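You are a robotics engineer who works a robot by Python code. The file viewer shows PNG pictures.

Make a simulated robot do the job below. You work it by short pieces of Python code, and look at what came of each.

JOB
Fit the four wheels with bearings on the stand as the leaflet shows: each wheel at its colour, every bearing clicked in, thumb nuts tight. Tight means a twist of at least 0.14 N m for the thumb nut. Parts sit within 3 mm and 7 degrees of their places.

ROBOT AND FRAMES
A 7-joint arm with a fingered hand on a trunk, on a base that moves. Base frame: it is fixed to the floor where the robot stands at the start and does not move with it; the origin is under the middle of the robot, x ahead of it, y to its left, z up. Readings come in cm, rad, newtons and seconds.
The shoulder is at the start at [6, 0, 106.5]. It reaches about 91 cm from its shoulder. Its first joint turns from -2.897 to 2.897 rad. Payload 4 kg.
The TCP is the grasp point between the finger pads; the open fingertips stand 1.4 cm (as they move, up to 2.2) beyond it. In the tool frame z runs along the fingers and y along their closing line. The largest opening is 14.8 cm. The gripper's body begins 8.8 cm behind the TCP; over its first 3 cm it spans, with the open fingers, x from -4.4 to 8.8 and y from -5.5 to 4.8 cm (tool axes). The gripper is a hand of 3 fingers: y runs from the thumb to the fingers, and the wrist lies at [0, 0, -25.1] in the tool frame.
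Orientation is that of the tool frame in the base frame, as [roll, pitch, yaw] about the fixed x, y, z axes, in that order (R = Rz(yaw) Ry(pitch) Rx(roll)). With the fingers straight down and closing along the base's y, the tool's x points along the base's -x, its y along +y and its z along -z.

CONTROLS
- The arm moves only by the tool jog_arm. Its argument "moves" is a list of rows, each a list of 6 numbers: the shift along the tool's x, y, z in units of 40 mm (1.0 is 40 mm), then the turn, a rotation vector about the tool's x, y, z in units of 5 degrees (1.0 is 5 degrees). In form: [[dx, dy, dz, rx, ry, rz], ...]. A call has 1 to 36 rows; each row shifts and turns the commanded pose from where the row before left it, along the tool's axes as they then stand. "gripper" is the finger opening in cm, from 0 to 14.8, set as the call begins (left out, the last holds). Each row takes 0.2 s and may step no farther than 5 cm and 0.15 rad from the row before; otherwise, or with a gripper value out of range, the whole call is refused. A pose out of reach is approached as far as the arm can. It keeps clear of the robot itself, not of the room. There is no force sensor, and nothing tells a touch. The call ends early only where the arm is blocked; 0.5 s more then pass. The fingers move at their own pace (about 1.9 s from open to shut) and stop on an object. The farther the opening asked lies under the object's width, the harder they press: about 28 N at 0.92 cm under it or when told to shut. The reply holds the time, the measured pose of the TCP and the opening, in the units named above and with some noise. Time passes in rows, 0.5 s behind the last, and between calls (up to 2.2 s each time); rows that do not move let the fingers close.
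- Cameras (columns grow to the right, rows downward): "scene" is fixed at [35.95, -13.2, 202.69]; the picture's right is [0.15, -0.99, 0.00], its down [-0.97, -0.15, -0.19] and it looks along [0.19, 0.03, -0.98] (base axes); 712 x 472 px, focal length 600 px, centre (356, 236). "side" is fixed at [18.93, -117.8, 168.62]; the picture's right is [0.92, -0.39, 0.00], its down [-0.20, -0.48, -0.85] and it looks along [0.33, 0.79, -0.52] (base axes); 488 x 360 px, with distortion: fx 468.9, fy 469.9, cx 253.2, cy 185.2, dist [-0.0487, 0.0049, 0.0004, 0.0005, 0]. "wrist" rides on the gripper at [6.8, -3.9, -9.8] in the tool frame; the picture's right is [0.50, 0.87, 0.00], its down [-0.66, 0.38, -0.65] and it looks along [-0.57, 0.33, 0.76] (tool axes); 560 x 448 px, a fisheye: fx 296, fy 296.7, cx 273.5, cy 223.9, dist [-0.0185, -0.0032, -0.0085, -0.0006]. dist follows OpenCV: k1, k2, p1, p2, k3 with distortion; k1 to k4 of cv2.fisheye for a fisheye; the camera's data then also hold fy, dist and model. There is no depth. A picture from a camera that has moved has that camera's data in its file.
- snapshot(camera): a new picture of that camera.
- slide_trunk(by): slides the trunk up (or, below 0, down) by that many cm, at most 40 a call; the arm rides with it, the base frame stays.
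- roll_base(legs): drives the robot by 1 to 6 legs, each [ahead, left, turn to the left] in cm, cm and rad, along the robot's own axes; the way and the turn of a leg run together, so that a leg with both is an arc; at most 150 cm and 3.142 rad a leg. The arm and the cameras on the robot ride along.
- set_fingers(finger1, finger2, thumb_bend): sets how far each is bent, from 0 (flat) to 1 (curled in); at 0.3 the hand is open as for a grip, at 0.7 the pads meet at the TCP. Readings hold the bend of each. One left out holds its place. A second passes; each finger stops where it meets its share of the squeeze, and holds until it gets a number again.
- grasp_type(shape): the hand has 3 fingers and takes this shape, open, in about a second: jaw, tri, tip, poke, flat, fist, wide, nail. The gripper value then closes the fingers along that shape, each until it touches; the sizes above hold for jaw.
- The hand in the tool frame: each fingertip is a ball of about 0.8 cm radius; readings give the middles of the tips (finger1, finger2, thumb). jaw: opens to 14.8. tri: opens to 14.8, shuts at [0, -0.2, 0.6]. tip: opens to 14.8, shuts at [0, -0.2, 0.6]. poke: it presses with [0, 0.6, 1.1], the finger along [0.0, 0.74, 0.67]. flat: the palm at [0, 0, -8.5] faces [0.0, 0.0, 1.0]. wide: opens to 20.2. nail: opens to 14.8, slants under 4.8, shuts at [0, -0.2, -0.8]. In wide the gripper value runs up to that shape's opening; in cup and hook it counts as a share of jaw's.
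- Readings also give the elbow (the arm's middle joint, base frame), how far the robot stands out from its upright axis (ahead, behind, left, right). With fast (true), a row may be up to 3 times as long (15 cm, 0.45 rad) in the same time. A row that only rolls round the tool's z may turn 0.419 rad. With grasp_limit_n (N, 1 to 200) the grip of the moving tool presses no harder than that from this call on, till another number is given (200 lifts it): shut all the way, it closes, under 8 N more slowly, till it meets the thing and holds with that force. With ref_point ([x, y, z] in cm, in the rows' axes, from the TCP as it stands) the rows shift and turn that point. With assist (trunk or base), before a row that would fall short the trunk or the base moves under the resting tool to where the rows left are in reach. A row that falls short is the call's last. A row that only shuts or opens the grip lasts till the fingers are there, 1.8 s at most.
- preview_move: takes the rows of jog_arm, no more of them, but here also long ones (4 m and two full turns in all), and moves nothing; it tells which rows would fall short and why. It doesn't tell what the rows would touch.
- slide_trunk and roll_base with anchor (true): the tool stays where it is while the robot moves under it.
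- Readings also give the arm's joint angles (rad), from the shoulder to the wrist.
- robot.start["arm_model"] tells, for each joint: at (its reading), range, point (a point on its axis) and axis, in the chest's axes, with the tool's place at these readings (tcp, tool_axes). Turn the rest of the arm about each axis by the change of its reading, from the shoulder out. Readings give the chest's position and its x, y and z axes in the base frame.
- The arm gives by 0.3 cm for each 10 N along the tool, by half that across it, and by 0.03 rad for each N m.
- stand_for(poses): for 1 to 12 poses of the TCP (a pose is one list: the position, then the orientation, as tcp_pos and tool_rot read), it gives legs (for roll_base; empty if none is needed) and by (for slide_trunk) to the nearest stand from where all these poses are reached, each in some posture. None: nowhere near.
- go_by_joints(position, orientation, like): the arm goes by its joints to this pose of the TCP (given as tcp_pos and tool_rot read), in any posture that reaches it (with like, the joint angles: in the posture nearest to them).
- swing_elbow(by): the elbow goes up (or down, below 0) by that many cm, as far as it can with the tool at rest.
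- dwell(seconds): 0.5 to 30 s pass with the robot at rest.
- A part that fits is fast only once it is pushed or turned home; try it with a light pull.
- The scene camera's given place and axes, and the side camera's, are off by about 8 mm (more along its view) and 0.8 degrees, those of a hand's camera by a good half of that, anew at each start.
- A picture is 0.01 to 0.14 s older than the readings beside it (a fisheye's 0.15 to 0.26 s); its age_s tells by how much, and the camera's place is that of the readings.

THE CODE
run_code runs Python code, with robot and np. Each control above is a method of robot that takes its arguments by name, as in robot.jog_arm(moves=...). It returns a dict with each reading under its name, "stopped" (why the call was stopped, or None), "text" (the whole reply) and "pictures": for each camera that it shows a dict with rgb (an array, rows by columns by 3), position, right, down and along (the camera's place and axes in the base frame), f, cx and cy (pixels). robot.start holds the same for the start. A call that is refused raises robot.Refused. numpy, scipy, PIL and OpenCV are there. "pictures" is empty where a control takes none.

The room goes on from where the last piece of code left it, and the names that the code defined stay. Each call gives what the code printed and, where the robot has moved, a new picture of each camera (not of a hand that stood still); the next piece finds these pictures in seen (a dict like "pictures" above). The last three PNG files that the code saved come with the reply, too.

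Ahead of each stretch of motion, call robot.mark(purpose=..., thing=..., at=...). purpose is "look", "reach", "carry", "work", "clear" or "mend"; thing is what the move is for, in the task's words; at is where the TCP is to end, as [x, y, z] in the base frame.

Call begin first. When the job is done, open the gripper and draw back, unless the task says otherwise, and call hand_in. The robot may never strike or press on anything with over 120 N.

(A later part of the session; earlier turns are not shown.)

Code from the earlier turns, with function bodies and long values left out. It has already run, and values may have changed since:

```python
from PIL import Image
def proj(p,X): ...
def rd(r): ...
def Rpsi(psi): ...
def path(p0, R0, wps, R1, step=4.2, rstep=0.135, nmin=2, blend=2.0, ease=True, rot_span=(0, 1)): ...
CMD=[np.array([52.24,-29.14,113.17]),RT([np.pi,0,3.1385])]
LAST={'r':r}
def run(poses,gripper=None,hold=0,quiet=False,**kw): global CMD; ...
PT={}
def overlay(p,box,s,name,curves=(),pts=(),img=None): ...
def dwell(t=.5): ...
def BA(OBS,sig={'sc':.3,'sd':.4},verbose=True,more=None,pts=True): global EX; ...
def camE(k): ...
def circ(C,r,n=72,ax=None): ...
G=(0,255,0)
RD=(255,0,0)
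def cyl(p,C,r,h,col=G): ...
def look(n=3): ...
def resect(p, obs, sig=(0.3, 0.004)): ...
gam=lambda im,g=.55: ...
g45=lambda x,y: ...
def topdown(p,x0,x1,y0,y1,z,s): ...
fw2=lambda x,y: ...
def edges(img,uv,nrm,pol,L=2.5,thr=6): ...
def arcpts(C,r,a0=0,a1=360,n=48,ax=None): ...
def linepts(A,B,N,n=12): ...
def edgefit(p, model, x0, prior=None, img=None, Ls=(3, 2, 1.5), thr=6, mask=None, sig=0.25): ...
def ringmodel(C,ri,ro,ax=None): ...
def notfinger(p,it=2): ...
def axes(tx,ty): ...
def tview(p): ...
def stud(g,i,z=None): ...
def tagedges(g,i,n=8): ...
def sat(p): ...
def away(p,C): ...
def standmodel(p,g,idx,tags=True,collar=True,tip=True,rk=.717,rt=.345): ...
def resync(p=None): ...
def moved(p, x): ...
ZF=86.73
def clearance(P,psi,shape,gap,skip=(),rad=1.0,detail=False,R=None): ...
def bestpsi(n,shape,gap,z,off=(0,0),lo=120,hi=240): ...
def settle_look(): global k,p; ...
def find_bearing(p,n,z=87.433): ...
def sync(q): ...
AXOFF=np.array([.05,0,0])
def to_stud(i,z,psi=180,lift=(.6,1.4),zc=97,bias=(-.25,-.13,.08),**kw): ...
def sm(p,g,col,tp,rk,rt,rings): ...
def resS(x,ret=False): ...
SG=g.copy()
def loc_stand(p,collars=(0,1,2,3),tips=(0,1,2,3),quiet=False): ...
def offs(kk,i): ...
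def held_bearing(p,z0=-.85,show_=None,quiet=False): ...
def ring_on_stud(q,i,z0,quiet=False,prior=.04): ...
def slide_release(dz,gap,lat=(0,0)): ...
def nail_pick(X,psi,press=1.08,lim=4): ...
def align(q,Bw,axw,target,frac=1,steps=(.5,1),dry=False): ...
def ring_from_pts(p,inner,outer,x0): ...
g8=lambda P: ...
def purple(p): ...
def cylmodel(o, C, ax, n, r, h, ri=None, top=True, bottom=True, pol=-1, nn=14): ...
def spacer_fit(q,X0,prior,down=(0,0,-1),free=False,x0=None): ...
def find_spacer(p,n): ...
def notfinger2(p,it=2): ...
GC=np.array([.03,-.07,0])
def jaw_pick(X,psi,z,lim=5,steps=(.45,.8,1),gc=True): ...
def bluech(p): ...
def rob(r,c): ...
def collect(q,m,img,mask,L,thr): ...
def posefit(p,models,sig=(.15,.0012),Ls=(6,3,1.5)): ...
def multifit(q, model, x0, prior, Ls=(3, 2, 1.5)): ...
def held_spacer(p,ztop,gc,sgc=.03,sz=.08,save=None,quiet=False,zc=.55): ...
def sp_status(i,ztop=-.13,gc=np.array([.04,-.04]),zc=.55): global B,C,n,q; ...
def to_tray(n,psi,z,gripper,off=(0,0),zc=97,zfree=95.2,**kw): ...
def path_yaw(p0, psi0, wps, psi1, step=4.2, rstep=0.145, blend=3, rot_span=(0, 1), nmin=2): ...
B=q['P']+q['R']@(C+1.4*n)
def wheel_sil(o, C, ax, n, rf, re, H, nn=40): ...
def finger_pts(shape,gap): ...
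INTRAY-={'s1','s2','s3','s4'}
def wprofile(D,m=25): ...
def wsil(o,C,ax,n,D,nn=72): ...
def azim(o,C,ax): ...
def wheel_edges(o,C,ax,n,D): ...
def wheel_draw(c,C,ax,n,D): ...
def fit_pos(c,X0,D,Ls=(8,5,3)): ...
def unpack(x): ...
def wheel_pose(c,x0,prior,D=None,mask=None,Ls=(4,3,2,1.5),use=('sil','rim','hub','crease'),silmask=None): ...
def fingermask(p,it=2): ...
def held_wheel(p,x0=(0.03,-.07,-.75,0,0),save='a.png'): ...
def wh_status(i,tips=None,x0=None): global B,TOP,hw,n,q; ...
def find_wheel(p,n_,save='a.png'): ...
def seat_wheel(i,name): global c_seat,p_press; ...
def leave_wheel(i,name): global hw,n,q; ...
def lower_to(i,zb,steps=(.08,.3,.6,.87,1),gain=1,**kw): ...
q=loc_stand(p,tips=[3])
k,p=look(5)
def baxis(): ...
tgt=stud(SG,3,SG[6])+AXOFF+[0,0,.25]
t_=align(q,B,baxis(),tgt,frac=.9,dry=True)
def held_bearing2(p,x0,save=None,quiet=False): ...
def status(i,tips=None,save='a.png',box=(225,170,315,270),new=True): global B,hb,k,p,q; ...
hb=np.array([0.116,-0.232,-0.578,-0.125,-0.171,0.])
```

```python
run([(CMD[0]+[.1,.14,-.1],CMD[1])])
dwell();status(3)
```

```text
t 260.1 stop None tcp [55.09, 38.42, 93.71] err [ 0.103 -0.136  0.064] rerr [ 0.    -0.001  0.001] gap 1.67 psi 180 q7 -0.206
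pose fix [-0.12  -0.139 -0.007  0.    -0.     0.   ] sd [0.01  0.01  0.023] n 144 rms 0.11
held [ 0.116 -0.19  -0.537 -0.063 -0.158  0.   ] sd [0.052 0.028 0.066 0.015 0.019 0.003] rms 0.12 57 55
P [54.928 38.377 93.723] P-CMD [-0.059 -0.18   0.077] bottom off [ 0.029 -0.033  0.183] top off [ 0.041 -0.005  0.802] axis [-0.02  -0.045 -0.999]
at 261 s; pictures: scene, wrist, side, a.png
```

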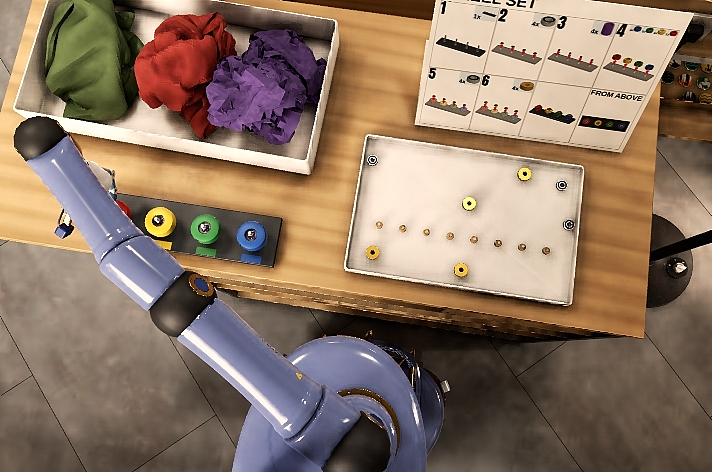

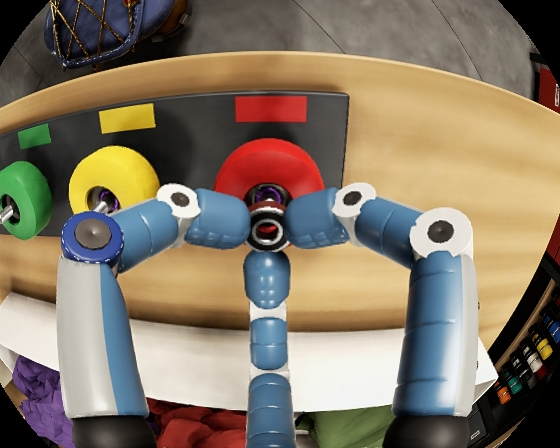

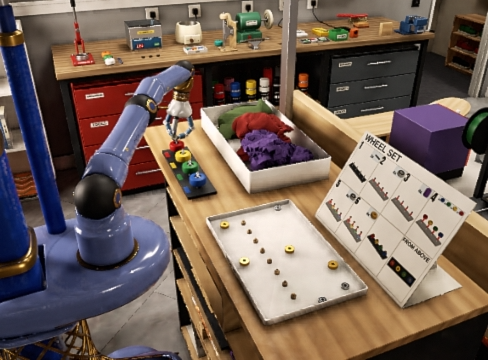

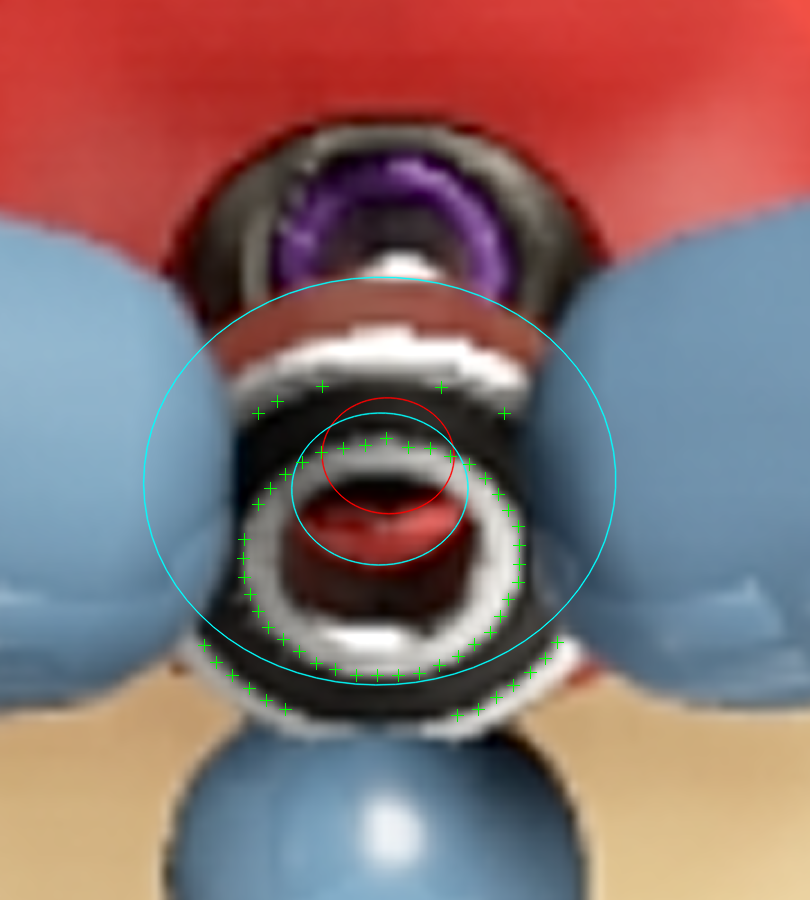

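```python
c0=CMD[0]+[-.04,.02,0]
run([(c0-[0,0,d_],CMD[1]) for d_ in(.2,.45,.8,1.2)])
dwell();status(3)
```

```text
t 261.8 stop None tcp [54.89, 38.63, 92.51] err [-0.057  0.054  0.064] rerr [-0.001 -0.001  0.001] gap 1.76 psi 180 q7 -0.22
pose fix [-0.02  -0.205 -0.132  0.    -0.     0.   ] sd [0.008 0.009 0.022] n 144 rms 0.12
held [ 0.173 -0.224 -0.644 -0.086 -0.157 -0.001] sd [0.057 0.032 0.072 0.016 0.02  0.003] rms 0.16 58 56
P [54.884 38.423 92.414] P-CMD [-0.062 -0.153 -0.032] bottom off [-0.053  0.028 -1.01 ] top off [-0.047  0.044 -0.39 ] axis [-0.01  -0.026 -1.   ]
at 262 s; pictures: scene, wrist, side, a.png
```

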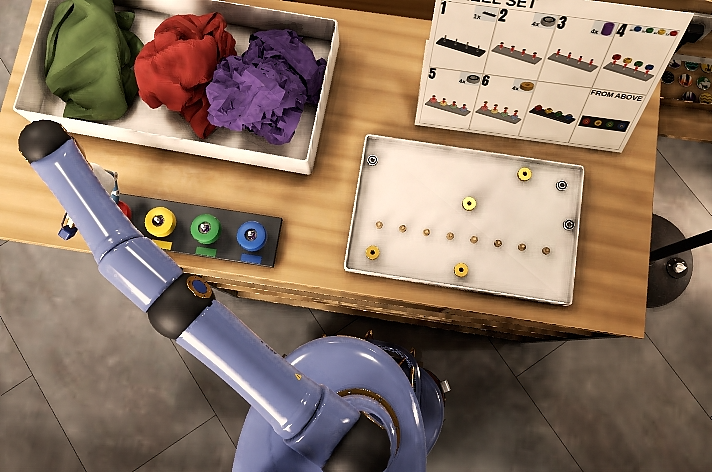

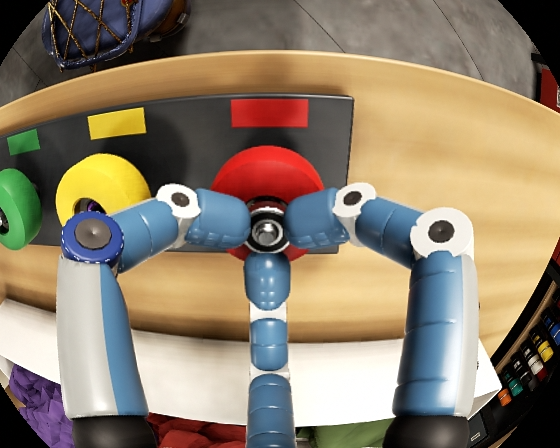

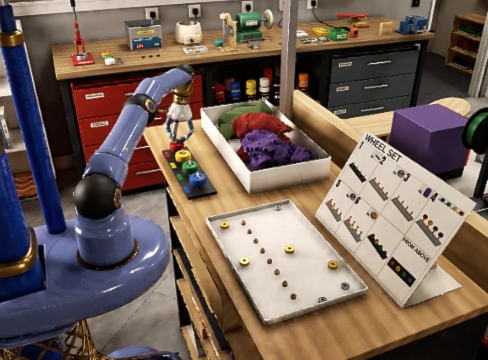

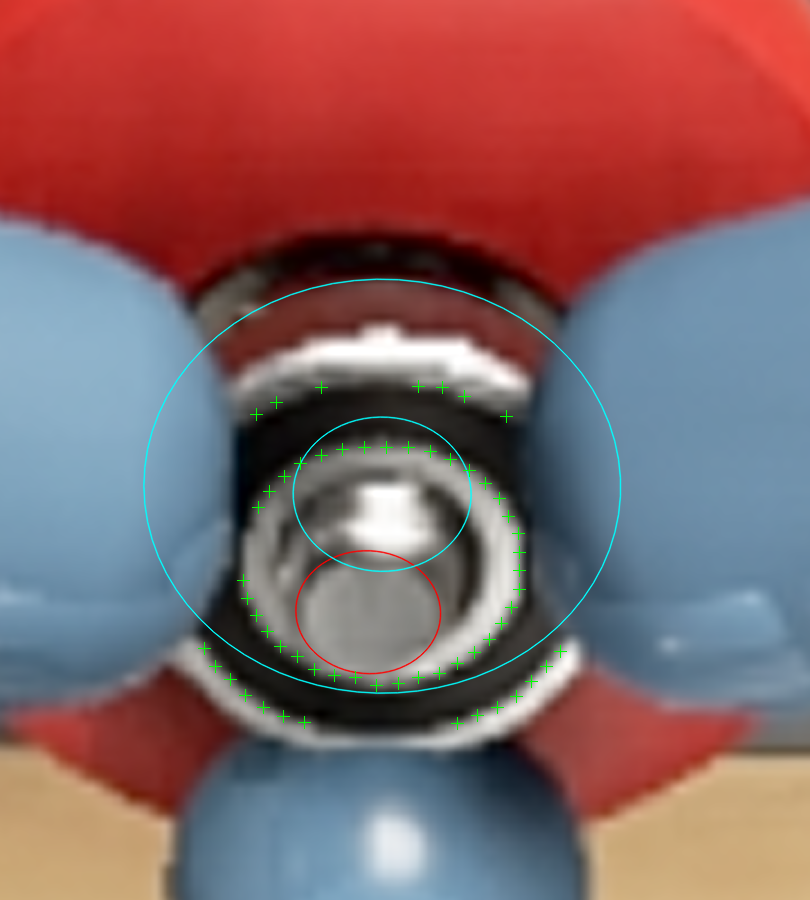

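```python
CMD[0]=q['P'].copy()
S1=stud(SG,3,92.35)+AXOFF
robot.mark(purpose='work',thing='upper bearing',at=[float(v) for v in stud(SG,3,91.8)])
r=run([],gripper=2.8,hold=1,grasp_limit_n=20)
r=run(path(*CMD,[S1],Rpsi(180),nmin=3))
def seat_height(i,save='a.png',n_=6,new=True):
    global p,q,k
    if new: k,p=look(n_)
    q=loc_stand(p,tips=[0,1,2,3],quiet=True);m=fingermask(p,2)
    S=stud(SG,i,0);a=away(q,stud(SG,i,92))
    W,wi=wheel_pose(q,np.r_[S[0]+.07,S[1],91.91,0,0],lambda x:np.r_[(x[2]-91.91)/.1,x[3:5]/.01],mask=m,use=('sil','crease'),Ls=(4,3,2,1.5))
    def model(x):
        return [(arcpts(x[:3],.617,a+50,a+310,30),-1),(arcpts(x[:3],.918,a+40,a+320,44),1)]
    best=None
    for z0 in(91.95,92.1,92.3,92.6):
        x,inf=edgefit(q,model,[W[0],W[1],z0],prior=lambda x:(x[:2]-W[:2])/.015,mask=m,Ls=(2.5,2,1.5),thr=10)
        sc=(np.abs(inf['res'])<.35).sum()
        if best is None or sc>best[0]: best=(sc,x,inf)
    sc,x,inf=best
    print('P',q['P'],'P-CMD',q['P']-CMD[0],'wheel',W[:3]-S,W[3:],wi['n'],'bearing',x-S,'n',inf['n'],sc,'proud %.3f'%(x[2]-W[2]))
    u=proj(q,stud(SG,i,92))[0].astype(int)
    if save:
        bx=(u[0]-40,u[1]-38,u[0]+40,u[1]+42)
        Image.fromarray(np.hstack([overlay(q,bx,9,None,img=gam(p['rgbf'],.7)),overlay(q,bx,9,None,img=gam(p['rgbf'],.7),pts=[(e,G) for e in inf['E']],curves=[(proj(q,circ(W[:3],1.2)),(0,255,255))])])).save(save)
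    return x,W
dwell();xb_,W=seat_height(3)
```

```text
t 263.5 stop None tcp [54.87, 38.65, 92.52] err [-0.014  0.227  0.106] rerr [ 0.    -0.001  0.001] gap 2.73 psi 180 q7 -0.22
t 264.6 stop None tcp [54.87, 38.28, 92.55] err [ 0.074 -0.007  0.2  ] rerr [-0.001  0.004  0.   ] gap 2.79 psi 180 q7 -0.288
P [54.815 38.175 92.521] P-CMD [ 0.019 -0.112  0.171] wheel [ 0.131 -0.036 91.895] [-0.003  0.014] [48, 14] bearing [ 0.124 -0.025 92.098] n 74 70 proud 0.203
at 265 s; pictures: scene, wrist, side, a.png
```

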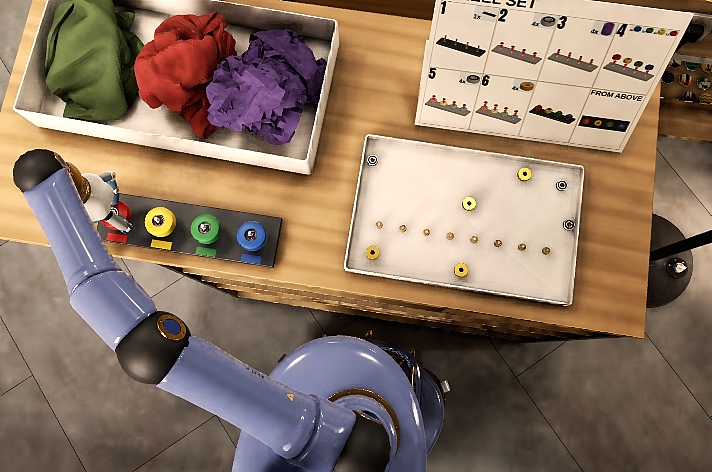

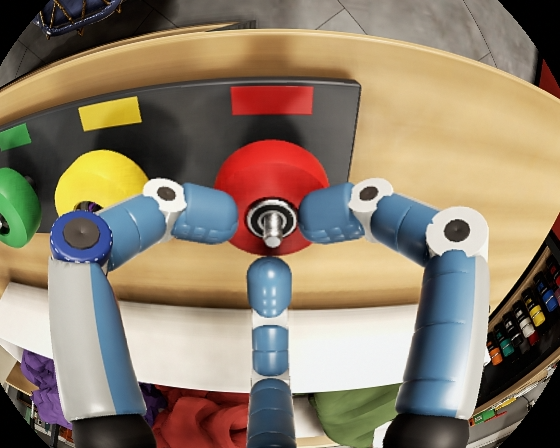

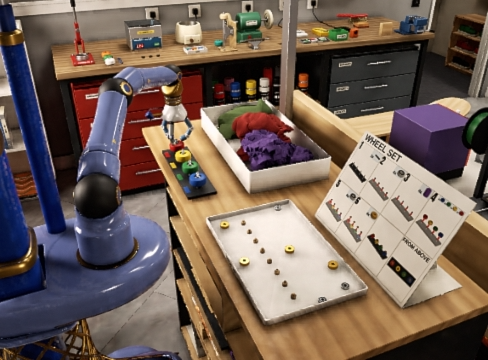

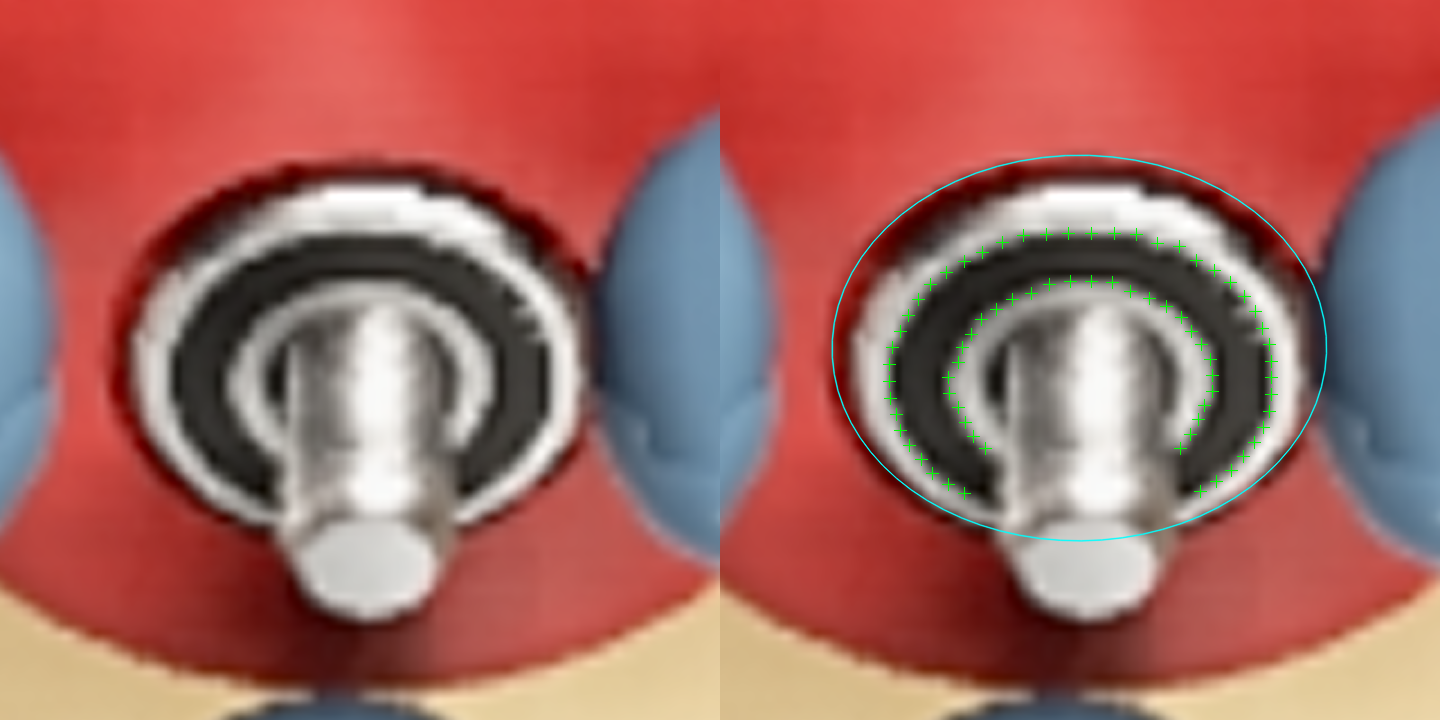

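```python
p_before=p
c0=CMD[0]+[.1,.11,0];zoff=CMD[0][2]-q['P'][2]
r=run([(c0,CMD[1]),(c0,CMD[1]),(c0,CMD[1])]+[(np.r_[c0[:2],z_+zoff*.5],CMD[1]) for z_ in(92.1,91.75,91.35,91.0)],gripper=.7)
print(r['fingertips'])
settle_look();q=loc_stand(p,tips=[0,1,2,3]);print(q['P'],q['P']-CMD[0])
overlay(p,(215,170,325,290),8,'a.png',img=gam(p['rgbf'],.7));
```

```text
t 266.9 stop None tcp [54.82, 38.57, 91.51] err [-0.076  0.173  0.596] rerr [ 0.004 -0.002  0.001] gap 0.98 psi 180 q7 -0.286
[[0.84, 0.4, -1.04], [-0.67, 0.52, -1.14], [0.01, -1.1, -1.13]]
pose fix [ 0.005 -0.174  0.058  0.    -0.    -0.001] sd [0.009 0.008 0.019] n 118 rms 0.14
[54.951 38.444 91.611] [0.055 0.047 0.696]
at 267 s; pictures: scene, wrist, side, a.png
```

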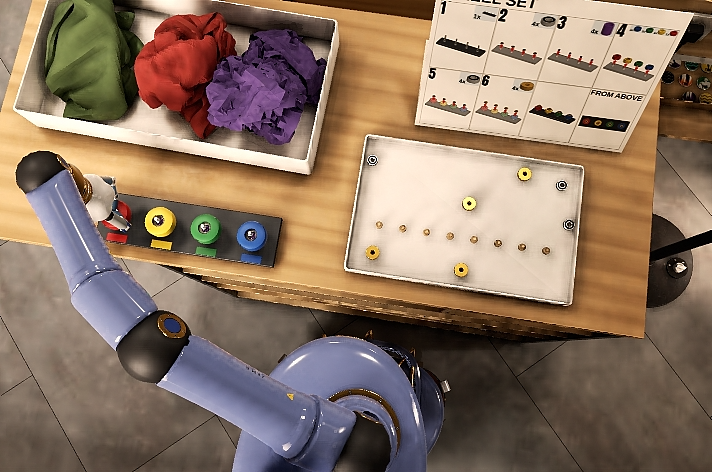

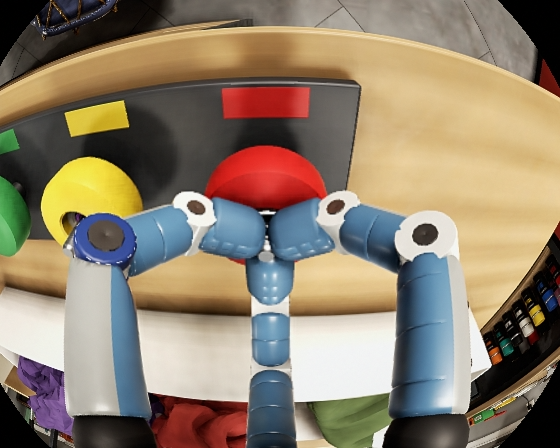

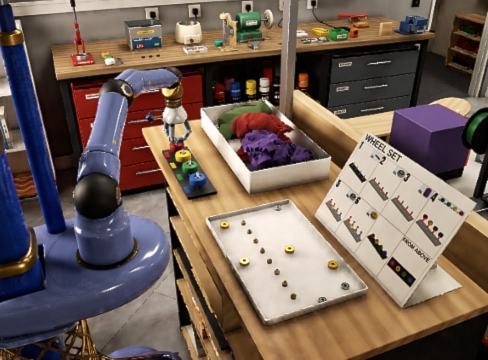

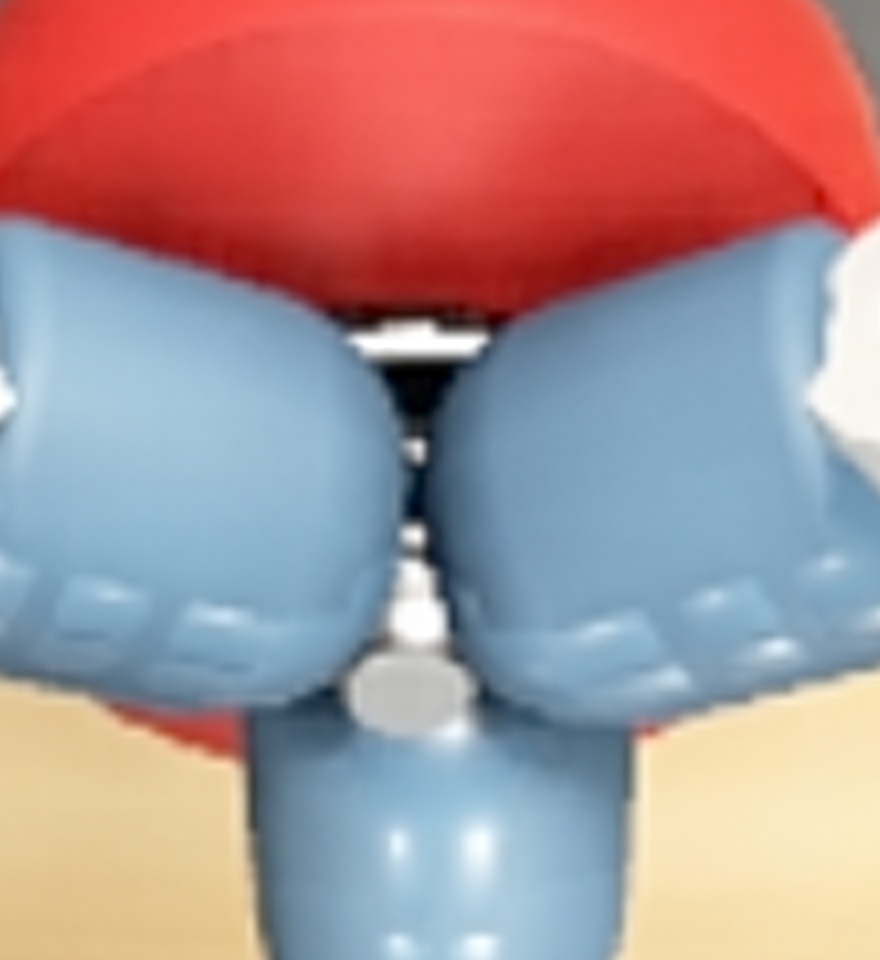

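```python
robot.mark(purpose='clear',thing='upper bearing',at=[float(v) for v in stud(SG,3,95.2)])
c0=CMD[0].copy()
r=run([(np.r_[c0[:2],z_],CMD[1]) for z_ in(91.8,92.3,92.6)],gripper=3.0)
dwell();xb_,W=seat_height(3)
```

```text
t 268.4 stop None tcp [54.93, 38.6, 92.83] err [0.034 0.203 0.23 ] rerr [0.002 0.002 0.001] gap 2.26 psi 180 q7 -0.279
P [54.887 38.384 92.744] P-CMD [-0.009 -0.013  0.144] wheel [ 0.125 -0.04  91.893] [-0.     0.011] [49, 16] bearing [ 0.123 -0.02  92.1  ] n 74 71 proud 0.207
at 269 s; pictures: scene, wrist, side, a.png
```

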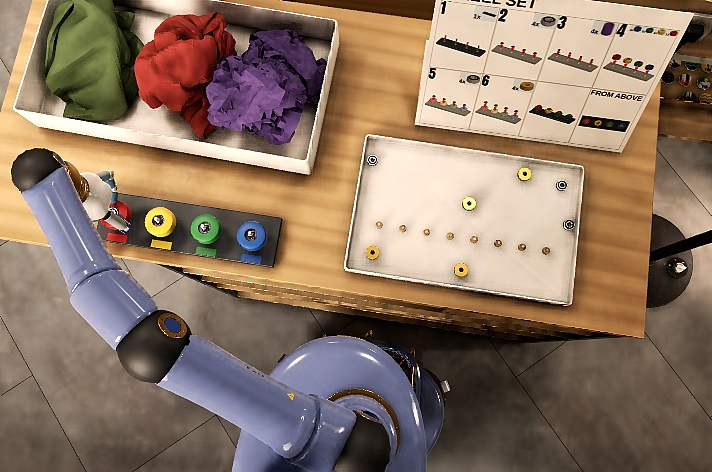

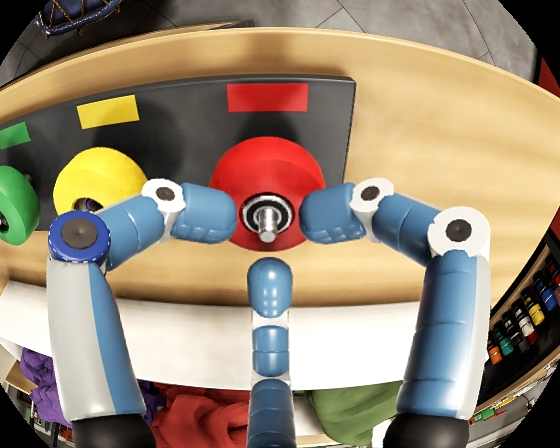

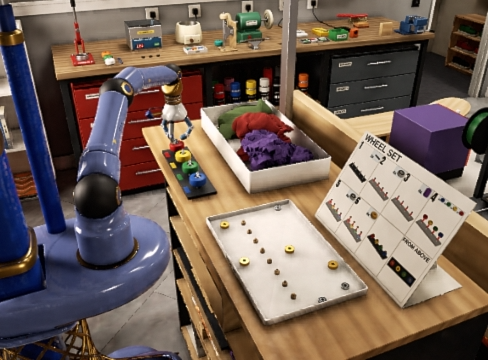

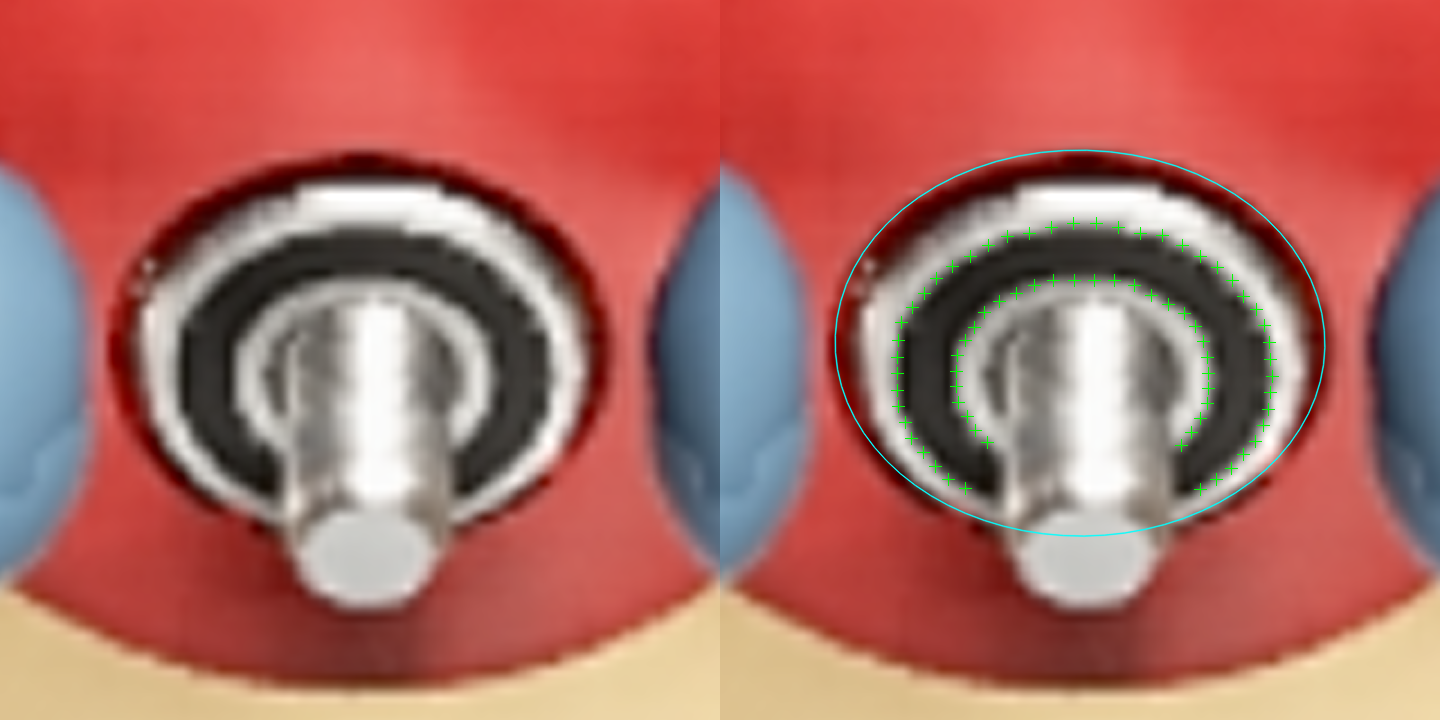

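```python
robot.mark(purpose='work',thing='upper bearing',at=[float(v) for v in stud(SG,3,91.6)])
c0=CMD[0]+[0,-.07,0]
r=run([(np.r_[c0[:2],z_],CMD[1]) for z_ in(92.55,92.5,92.45,92.3)],gripper=1.1)
print(r['fingertips'])
settle_look();q=loc_stand(p,tips=[0,1,2,3]);print(q['P'],q['P']-CMD[0],LAST['r']['finger_gap'],LAST['r']['fingertips'])
overlay(p,(215,170,325,290),8,'a.png',img=gam(p['rgbf'],.7));
```

```text
t 270.6 stop None tcp [54.92, 38.4, 92.41] err [0.024 0.073 0.11 ] rerr [0.001 0.001 0.001] gap 1.07 psi 180 q7 -0.283
[[1.09, 0.62, -0.74], [-1.19, 0.69, -0.75], [0.04, -1.4, -0.86]]
pose fix [-0.039 -0.156 -0.047  0.    -0.    -0.   ] sd [0.009 0.007 0.017] n 133 rms 0.11
[54.823 38.298 92.371] [-0.073 -0.029  0.071] 1.07 [[1.09, 0.62, -0.74], [-1.19, 0.69, -0.75], [0.04, -1.4, -0.86]]
at 271 s; pictures: scene, wrist, side, a.png
```

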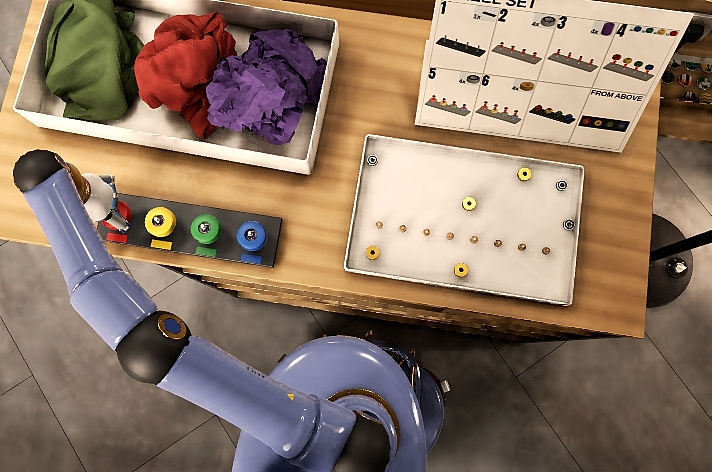

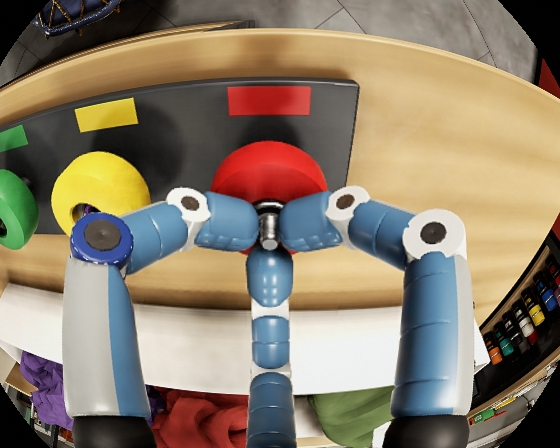

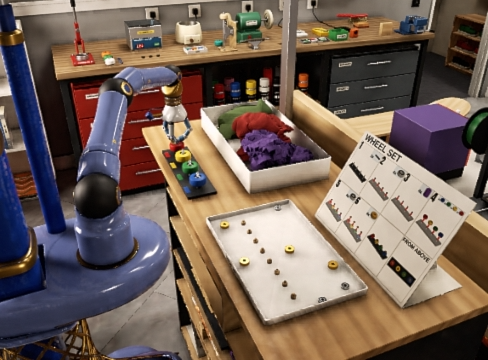

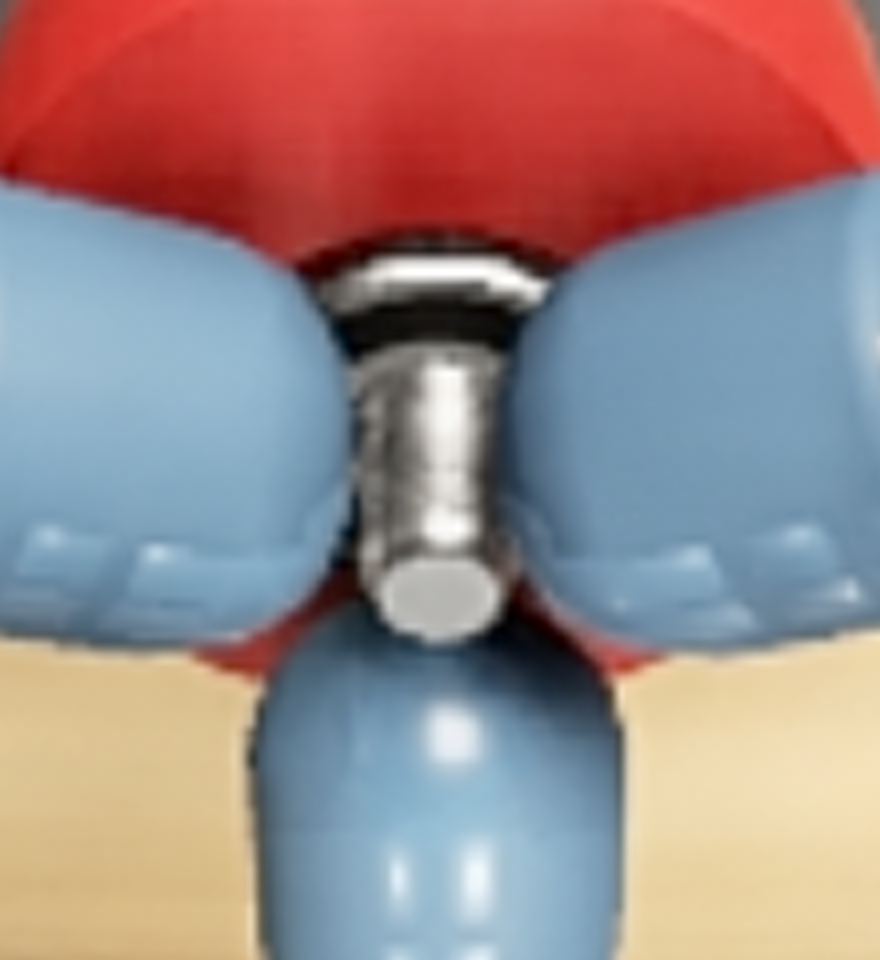

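```python
c0=CMD[0]+[.02,0,0]
r=run([(np.r_[c0[:2],z_],CMD[1]) for z_ in(91.9,91.45,90.95,90.45)])
print(r['fingertips'])
settle_look();q=loc_stand(p,tips=[0,1,2,3]);print(q['P'],q['P']-CMD[0])
overlay(p,(215,170,325,290),8,'b.png',img=gam(p['rgbf'],.7))
robot.mark(purpose='clear',thing='upper bearing',at=[float(v) for v in stud(SG,3,95.2)])
r=run([(np.r_[c0[:2],z_],CMD[1]) for z_ in(91.6,92.3,92.6)],gripper=3.0)
dwell();xb_,W=seat_height(3)
```

```text
t 272.4 stop None tcp [54.95, 38.42, 91.48] err [0.034 0.093 1.03 ] rerr [ 0.008 -0.005  0.   ] gap 1.46 psi 180 q7 -0.286
[[1.16, 0.64, -0.96], [-1.21, 0.65, -0.99], [-0.01, -1.21, -0.96]]
pose fix [-0.045 -0.261  0.083  0.    -0.    -0.   ] sd [0.008 0.008 0.018] n 115 rms 0.11
[54.854 38.314 91.383] [-0.062 -0.013  0.933]
t 274.0 stop None tcp [54.83, 38.55, 92.9] err [-0.086  0.223  0.3  ] rerr [ 0.001 -0.001 -0.001] gap 2.64 psi 180 q7 -0.276
P [54.879 38.349 92.813] P-CMD [-0.037  0.022  0.213] wheel [ 0.127 -0.032 91.891] [0.001 0.01 ] [49, 16] bearing [ 0.123 -0.03  91.993] n 74 72 proud 0.102
at 274 s; pictures: scene, wrist, side, b.png, a.png
```

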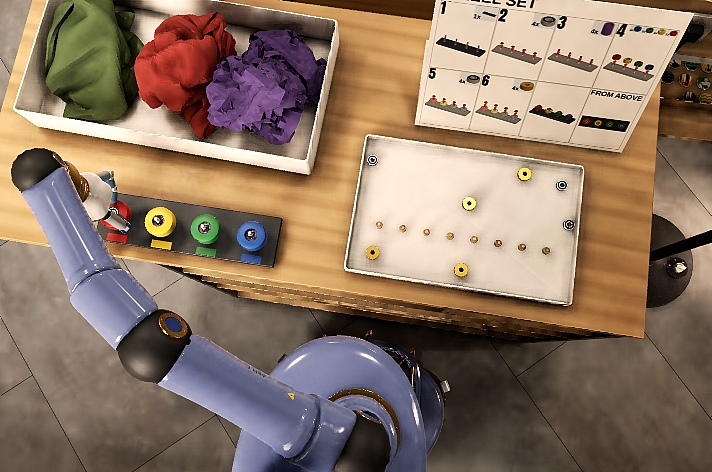

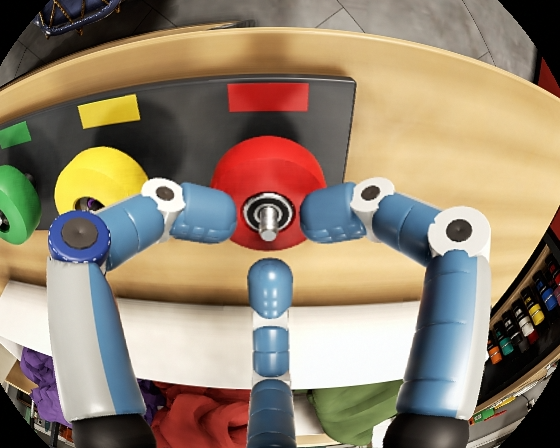

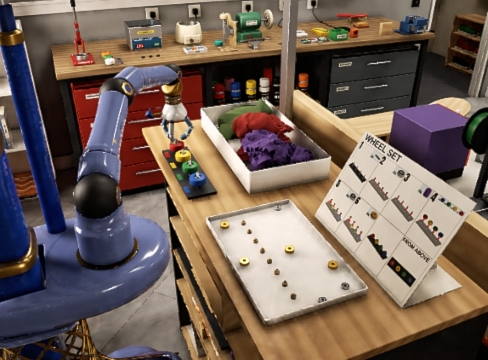

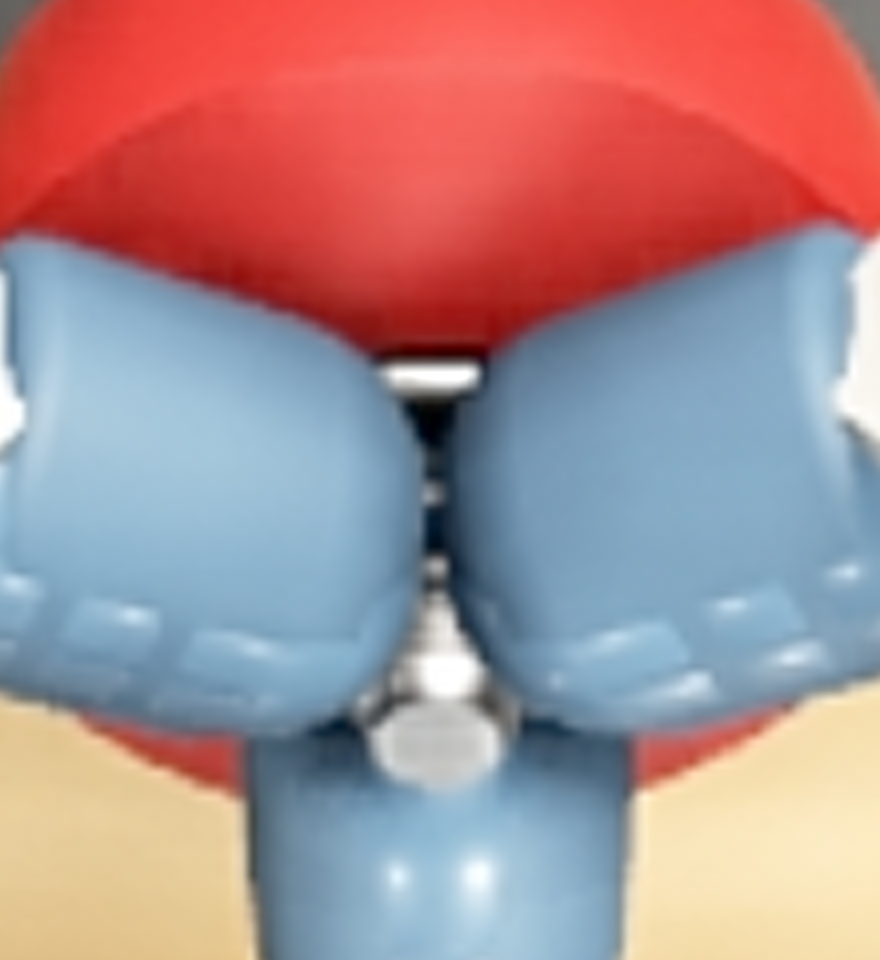

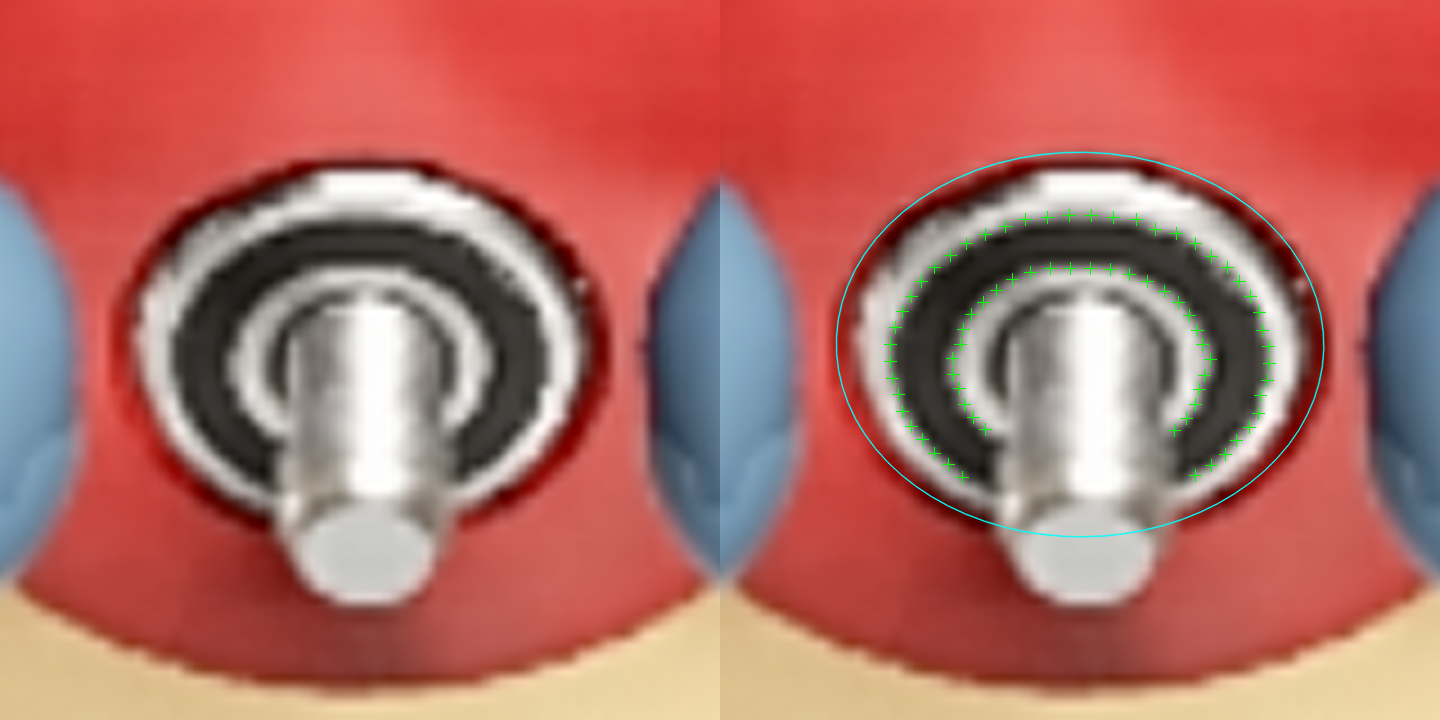

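```python
for t_ in([73.2,-10.9],[73.0,-11.0],[73.4,-10.8]): print(t_,clearance([*t_,86.35],210,'nail',3.2,('b1',),rad=.85,detail=True)[:2])
print('drag start',clearance([74.06,-9.12-.2,87.2],210,'nail',.4,('b1',),rad=.85,detail=True)[:2])
CMD[0]=q['P'].copy()
robot.mark(purpose='reach',thing='upper bearing',at=[74.06,-9.3,87.1])
r=to_tray('b1',210,90.6,None,off=(0,-.2))
settle_look();X,inf=find_bearing(p,'b1')
def wall_lines(p):
    L=np.linspace(0,1,60)
    return [(proj(p,np.c_[51.6+27.08*L,np.full(60,y_),np.full(60,z_)]),c_) for y_ in(-7.1,-50.4) for z_,c_ in((88.12,RD),(ZF,G))]+[(proj(p,np.c_[np.full(60,78.68),-7.1-43.3*L,np.full(60,z_)]),c_) for z_,c_ in((88.12,RD),(ZF,G))]
u=proj(p,X)[0].astype(int);overlay(p,(u[0]-110,u[1]-90,u[0]+130,u[1]+110),4,'a.png',img=gam(p['rgbf'],1.5),pts=[(e,G) for e in inf['E']],curves=wall_lines(p));
```

```text
[73.2, -10.9] [(np.float64(0.4), 'wallL'), (np.float64(0.44), 'wallB')]
[73.0, -11.0] [(np.float64(0.5), 'wallL'), (np.float64(0.64), 'wallB')]
[73.4, -10.8] [(np.float64(0.25), 'wallB'), (np.float64(0.3), 'wallL')]
drag start [(np.float64(-0.01), 'wallL'), (np.float64(1.06), 'wallB')]
t 278.1 stop None tcp [74.15, -9.33, 90.5] err [ 0.089 -0.012 -0.1  ] rerr [ 0.006 -0.001 -0.006] gap 2.96 psi 210 q7 -1.812
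bearing b1 [74.231 -8.946 87.34 ] vs map [ 0.169  0.172 -0.095] rms 0.16 96 rel [ 0.151  0.325 -3.097]
at 279 s; pictures: scene, wrist, side, a.png
```

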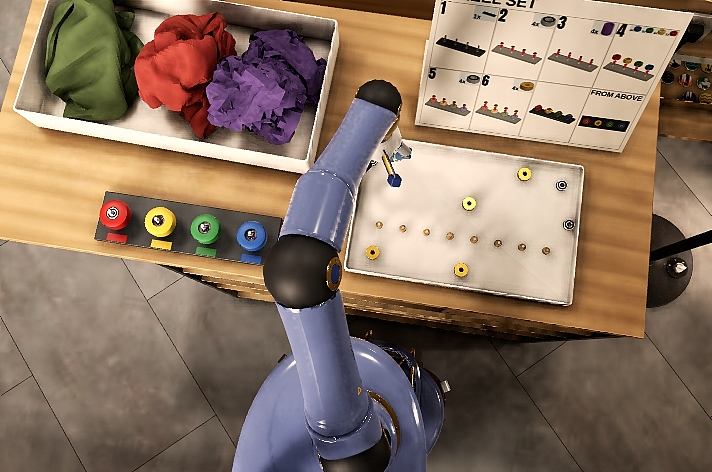

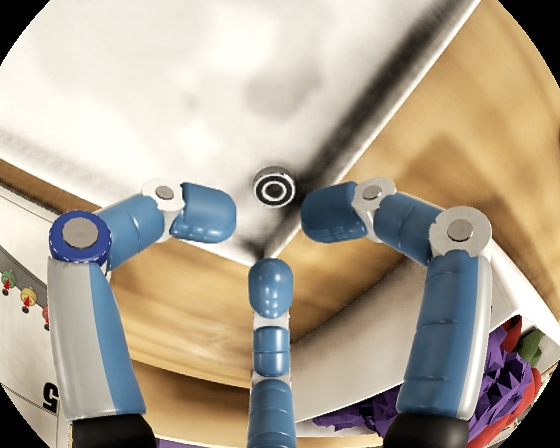

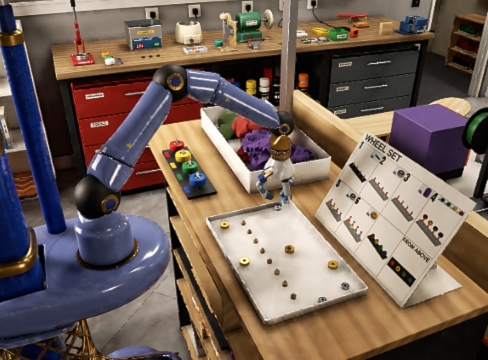

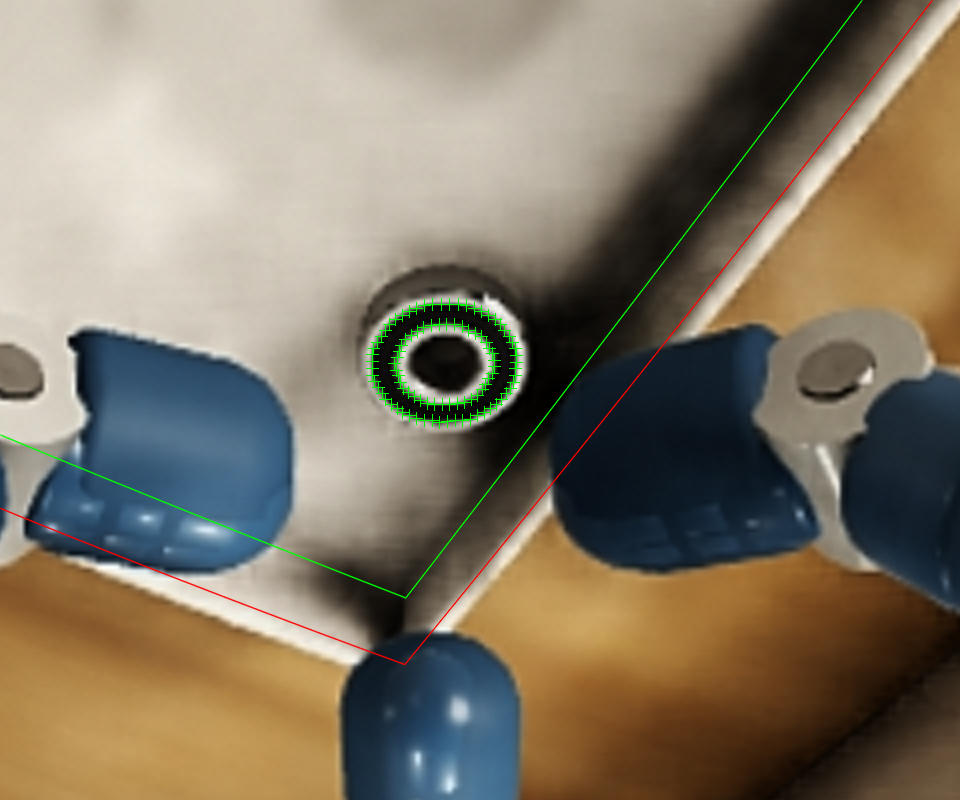

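```python
def drag(X,off,d,psi,press=.45,gap=.4):
    R=Rpsi(psi);c0=CMD[0].copy();t=np.r_[X[:2]+off,X[2]-press]-R@GC;dz=t[2]-c0[2]
    run([(np.r_[t[:2],c0[2]+dz*u],R) for u in(.12,.35,.6,.82,.95,1)],gripper=gap)
    robot.mark(purpose='work',thing='upper bearing',at=[float(v) for v in t+np.r_[d,0]])
    print(LAST['r']['fingertips'])
    run([(t+np.r_[d,0]*u,R) for u in(.15,.42,.72,.92,1)])
    print(LAST['r']['fingertips'])
CMD[0]=p['P'].copy()
drag(X,np.array([0,-.35]),np.array([-1.1,-1.9]),210)
robot.mark(purpose='reach',thing='upper bearing',at=[73.1,-10.85,86.4])
c0=CMD[0].copy()
r=run([(c0+[0,0,.6],CMD[1]),(c0+[0,.15,1.0],CMD[1]),(c0+[0,.3,1.1],CMD[1])],gripper=3.2)
PT['b1'][:2]=X[:2]+[-1.1,-1.9]
settle_look();X,inf=find_bearing(p,'b1')
u=proj(p,X)[0].astype(int);overlay(p,(u[0]-110,u[1]-90,u[0]+130,u[1]+110),4,'a.png',img=gam(p['rgbf'],1.),pts=[(e,G) for e in inf['E']],curves=wall_lines(p));
```

```text
t 280.2 stop None tcp [74.26, -9.14, 86.95] err [-0.001  0.086  0.06 ] rerr [ 0.007 -0.001 -0.004] gap 0.51 psi 210 q7 -1.841
[[0.64, 0.27, -1.07], [-0.49, 0.21, -1.14], [-0.01, -0.94, -1.17]]
t 281.7 stop None tcp [73.3, -10.92, 87.16] err [0.139 0.206 0.27 ] rerr [ 0.007 -0.009 -0.005] gap 0.42 psi 210 q7 -1.883
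[[1.0, 0.52, -0.79], [-0.83, 0.44, -0.74], [0.06, -0.98, -0.79]]
t 282.6 stop None tcp [73.14, -10.72, 88.11] err [-0.021  0.106  0.12 ] rerr [ 0.005 -0.001 -0.003] gap 3.09 psi 210 q7 -1.868
bearing b1 [ 72.92  -10.375  87.447] vs map [-0.21   0.47   0.011] rms 0.51 16 rel [-0.189  0.374 -0.559]
at 283 s; pictures: scene, wrist, side, a.png
```

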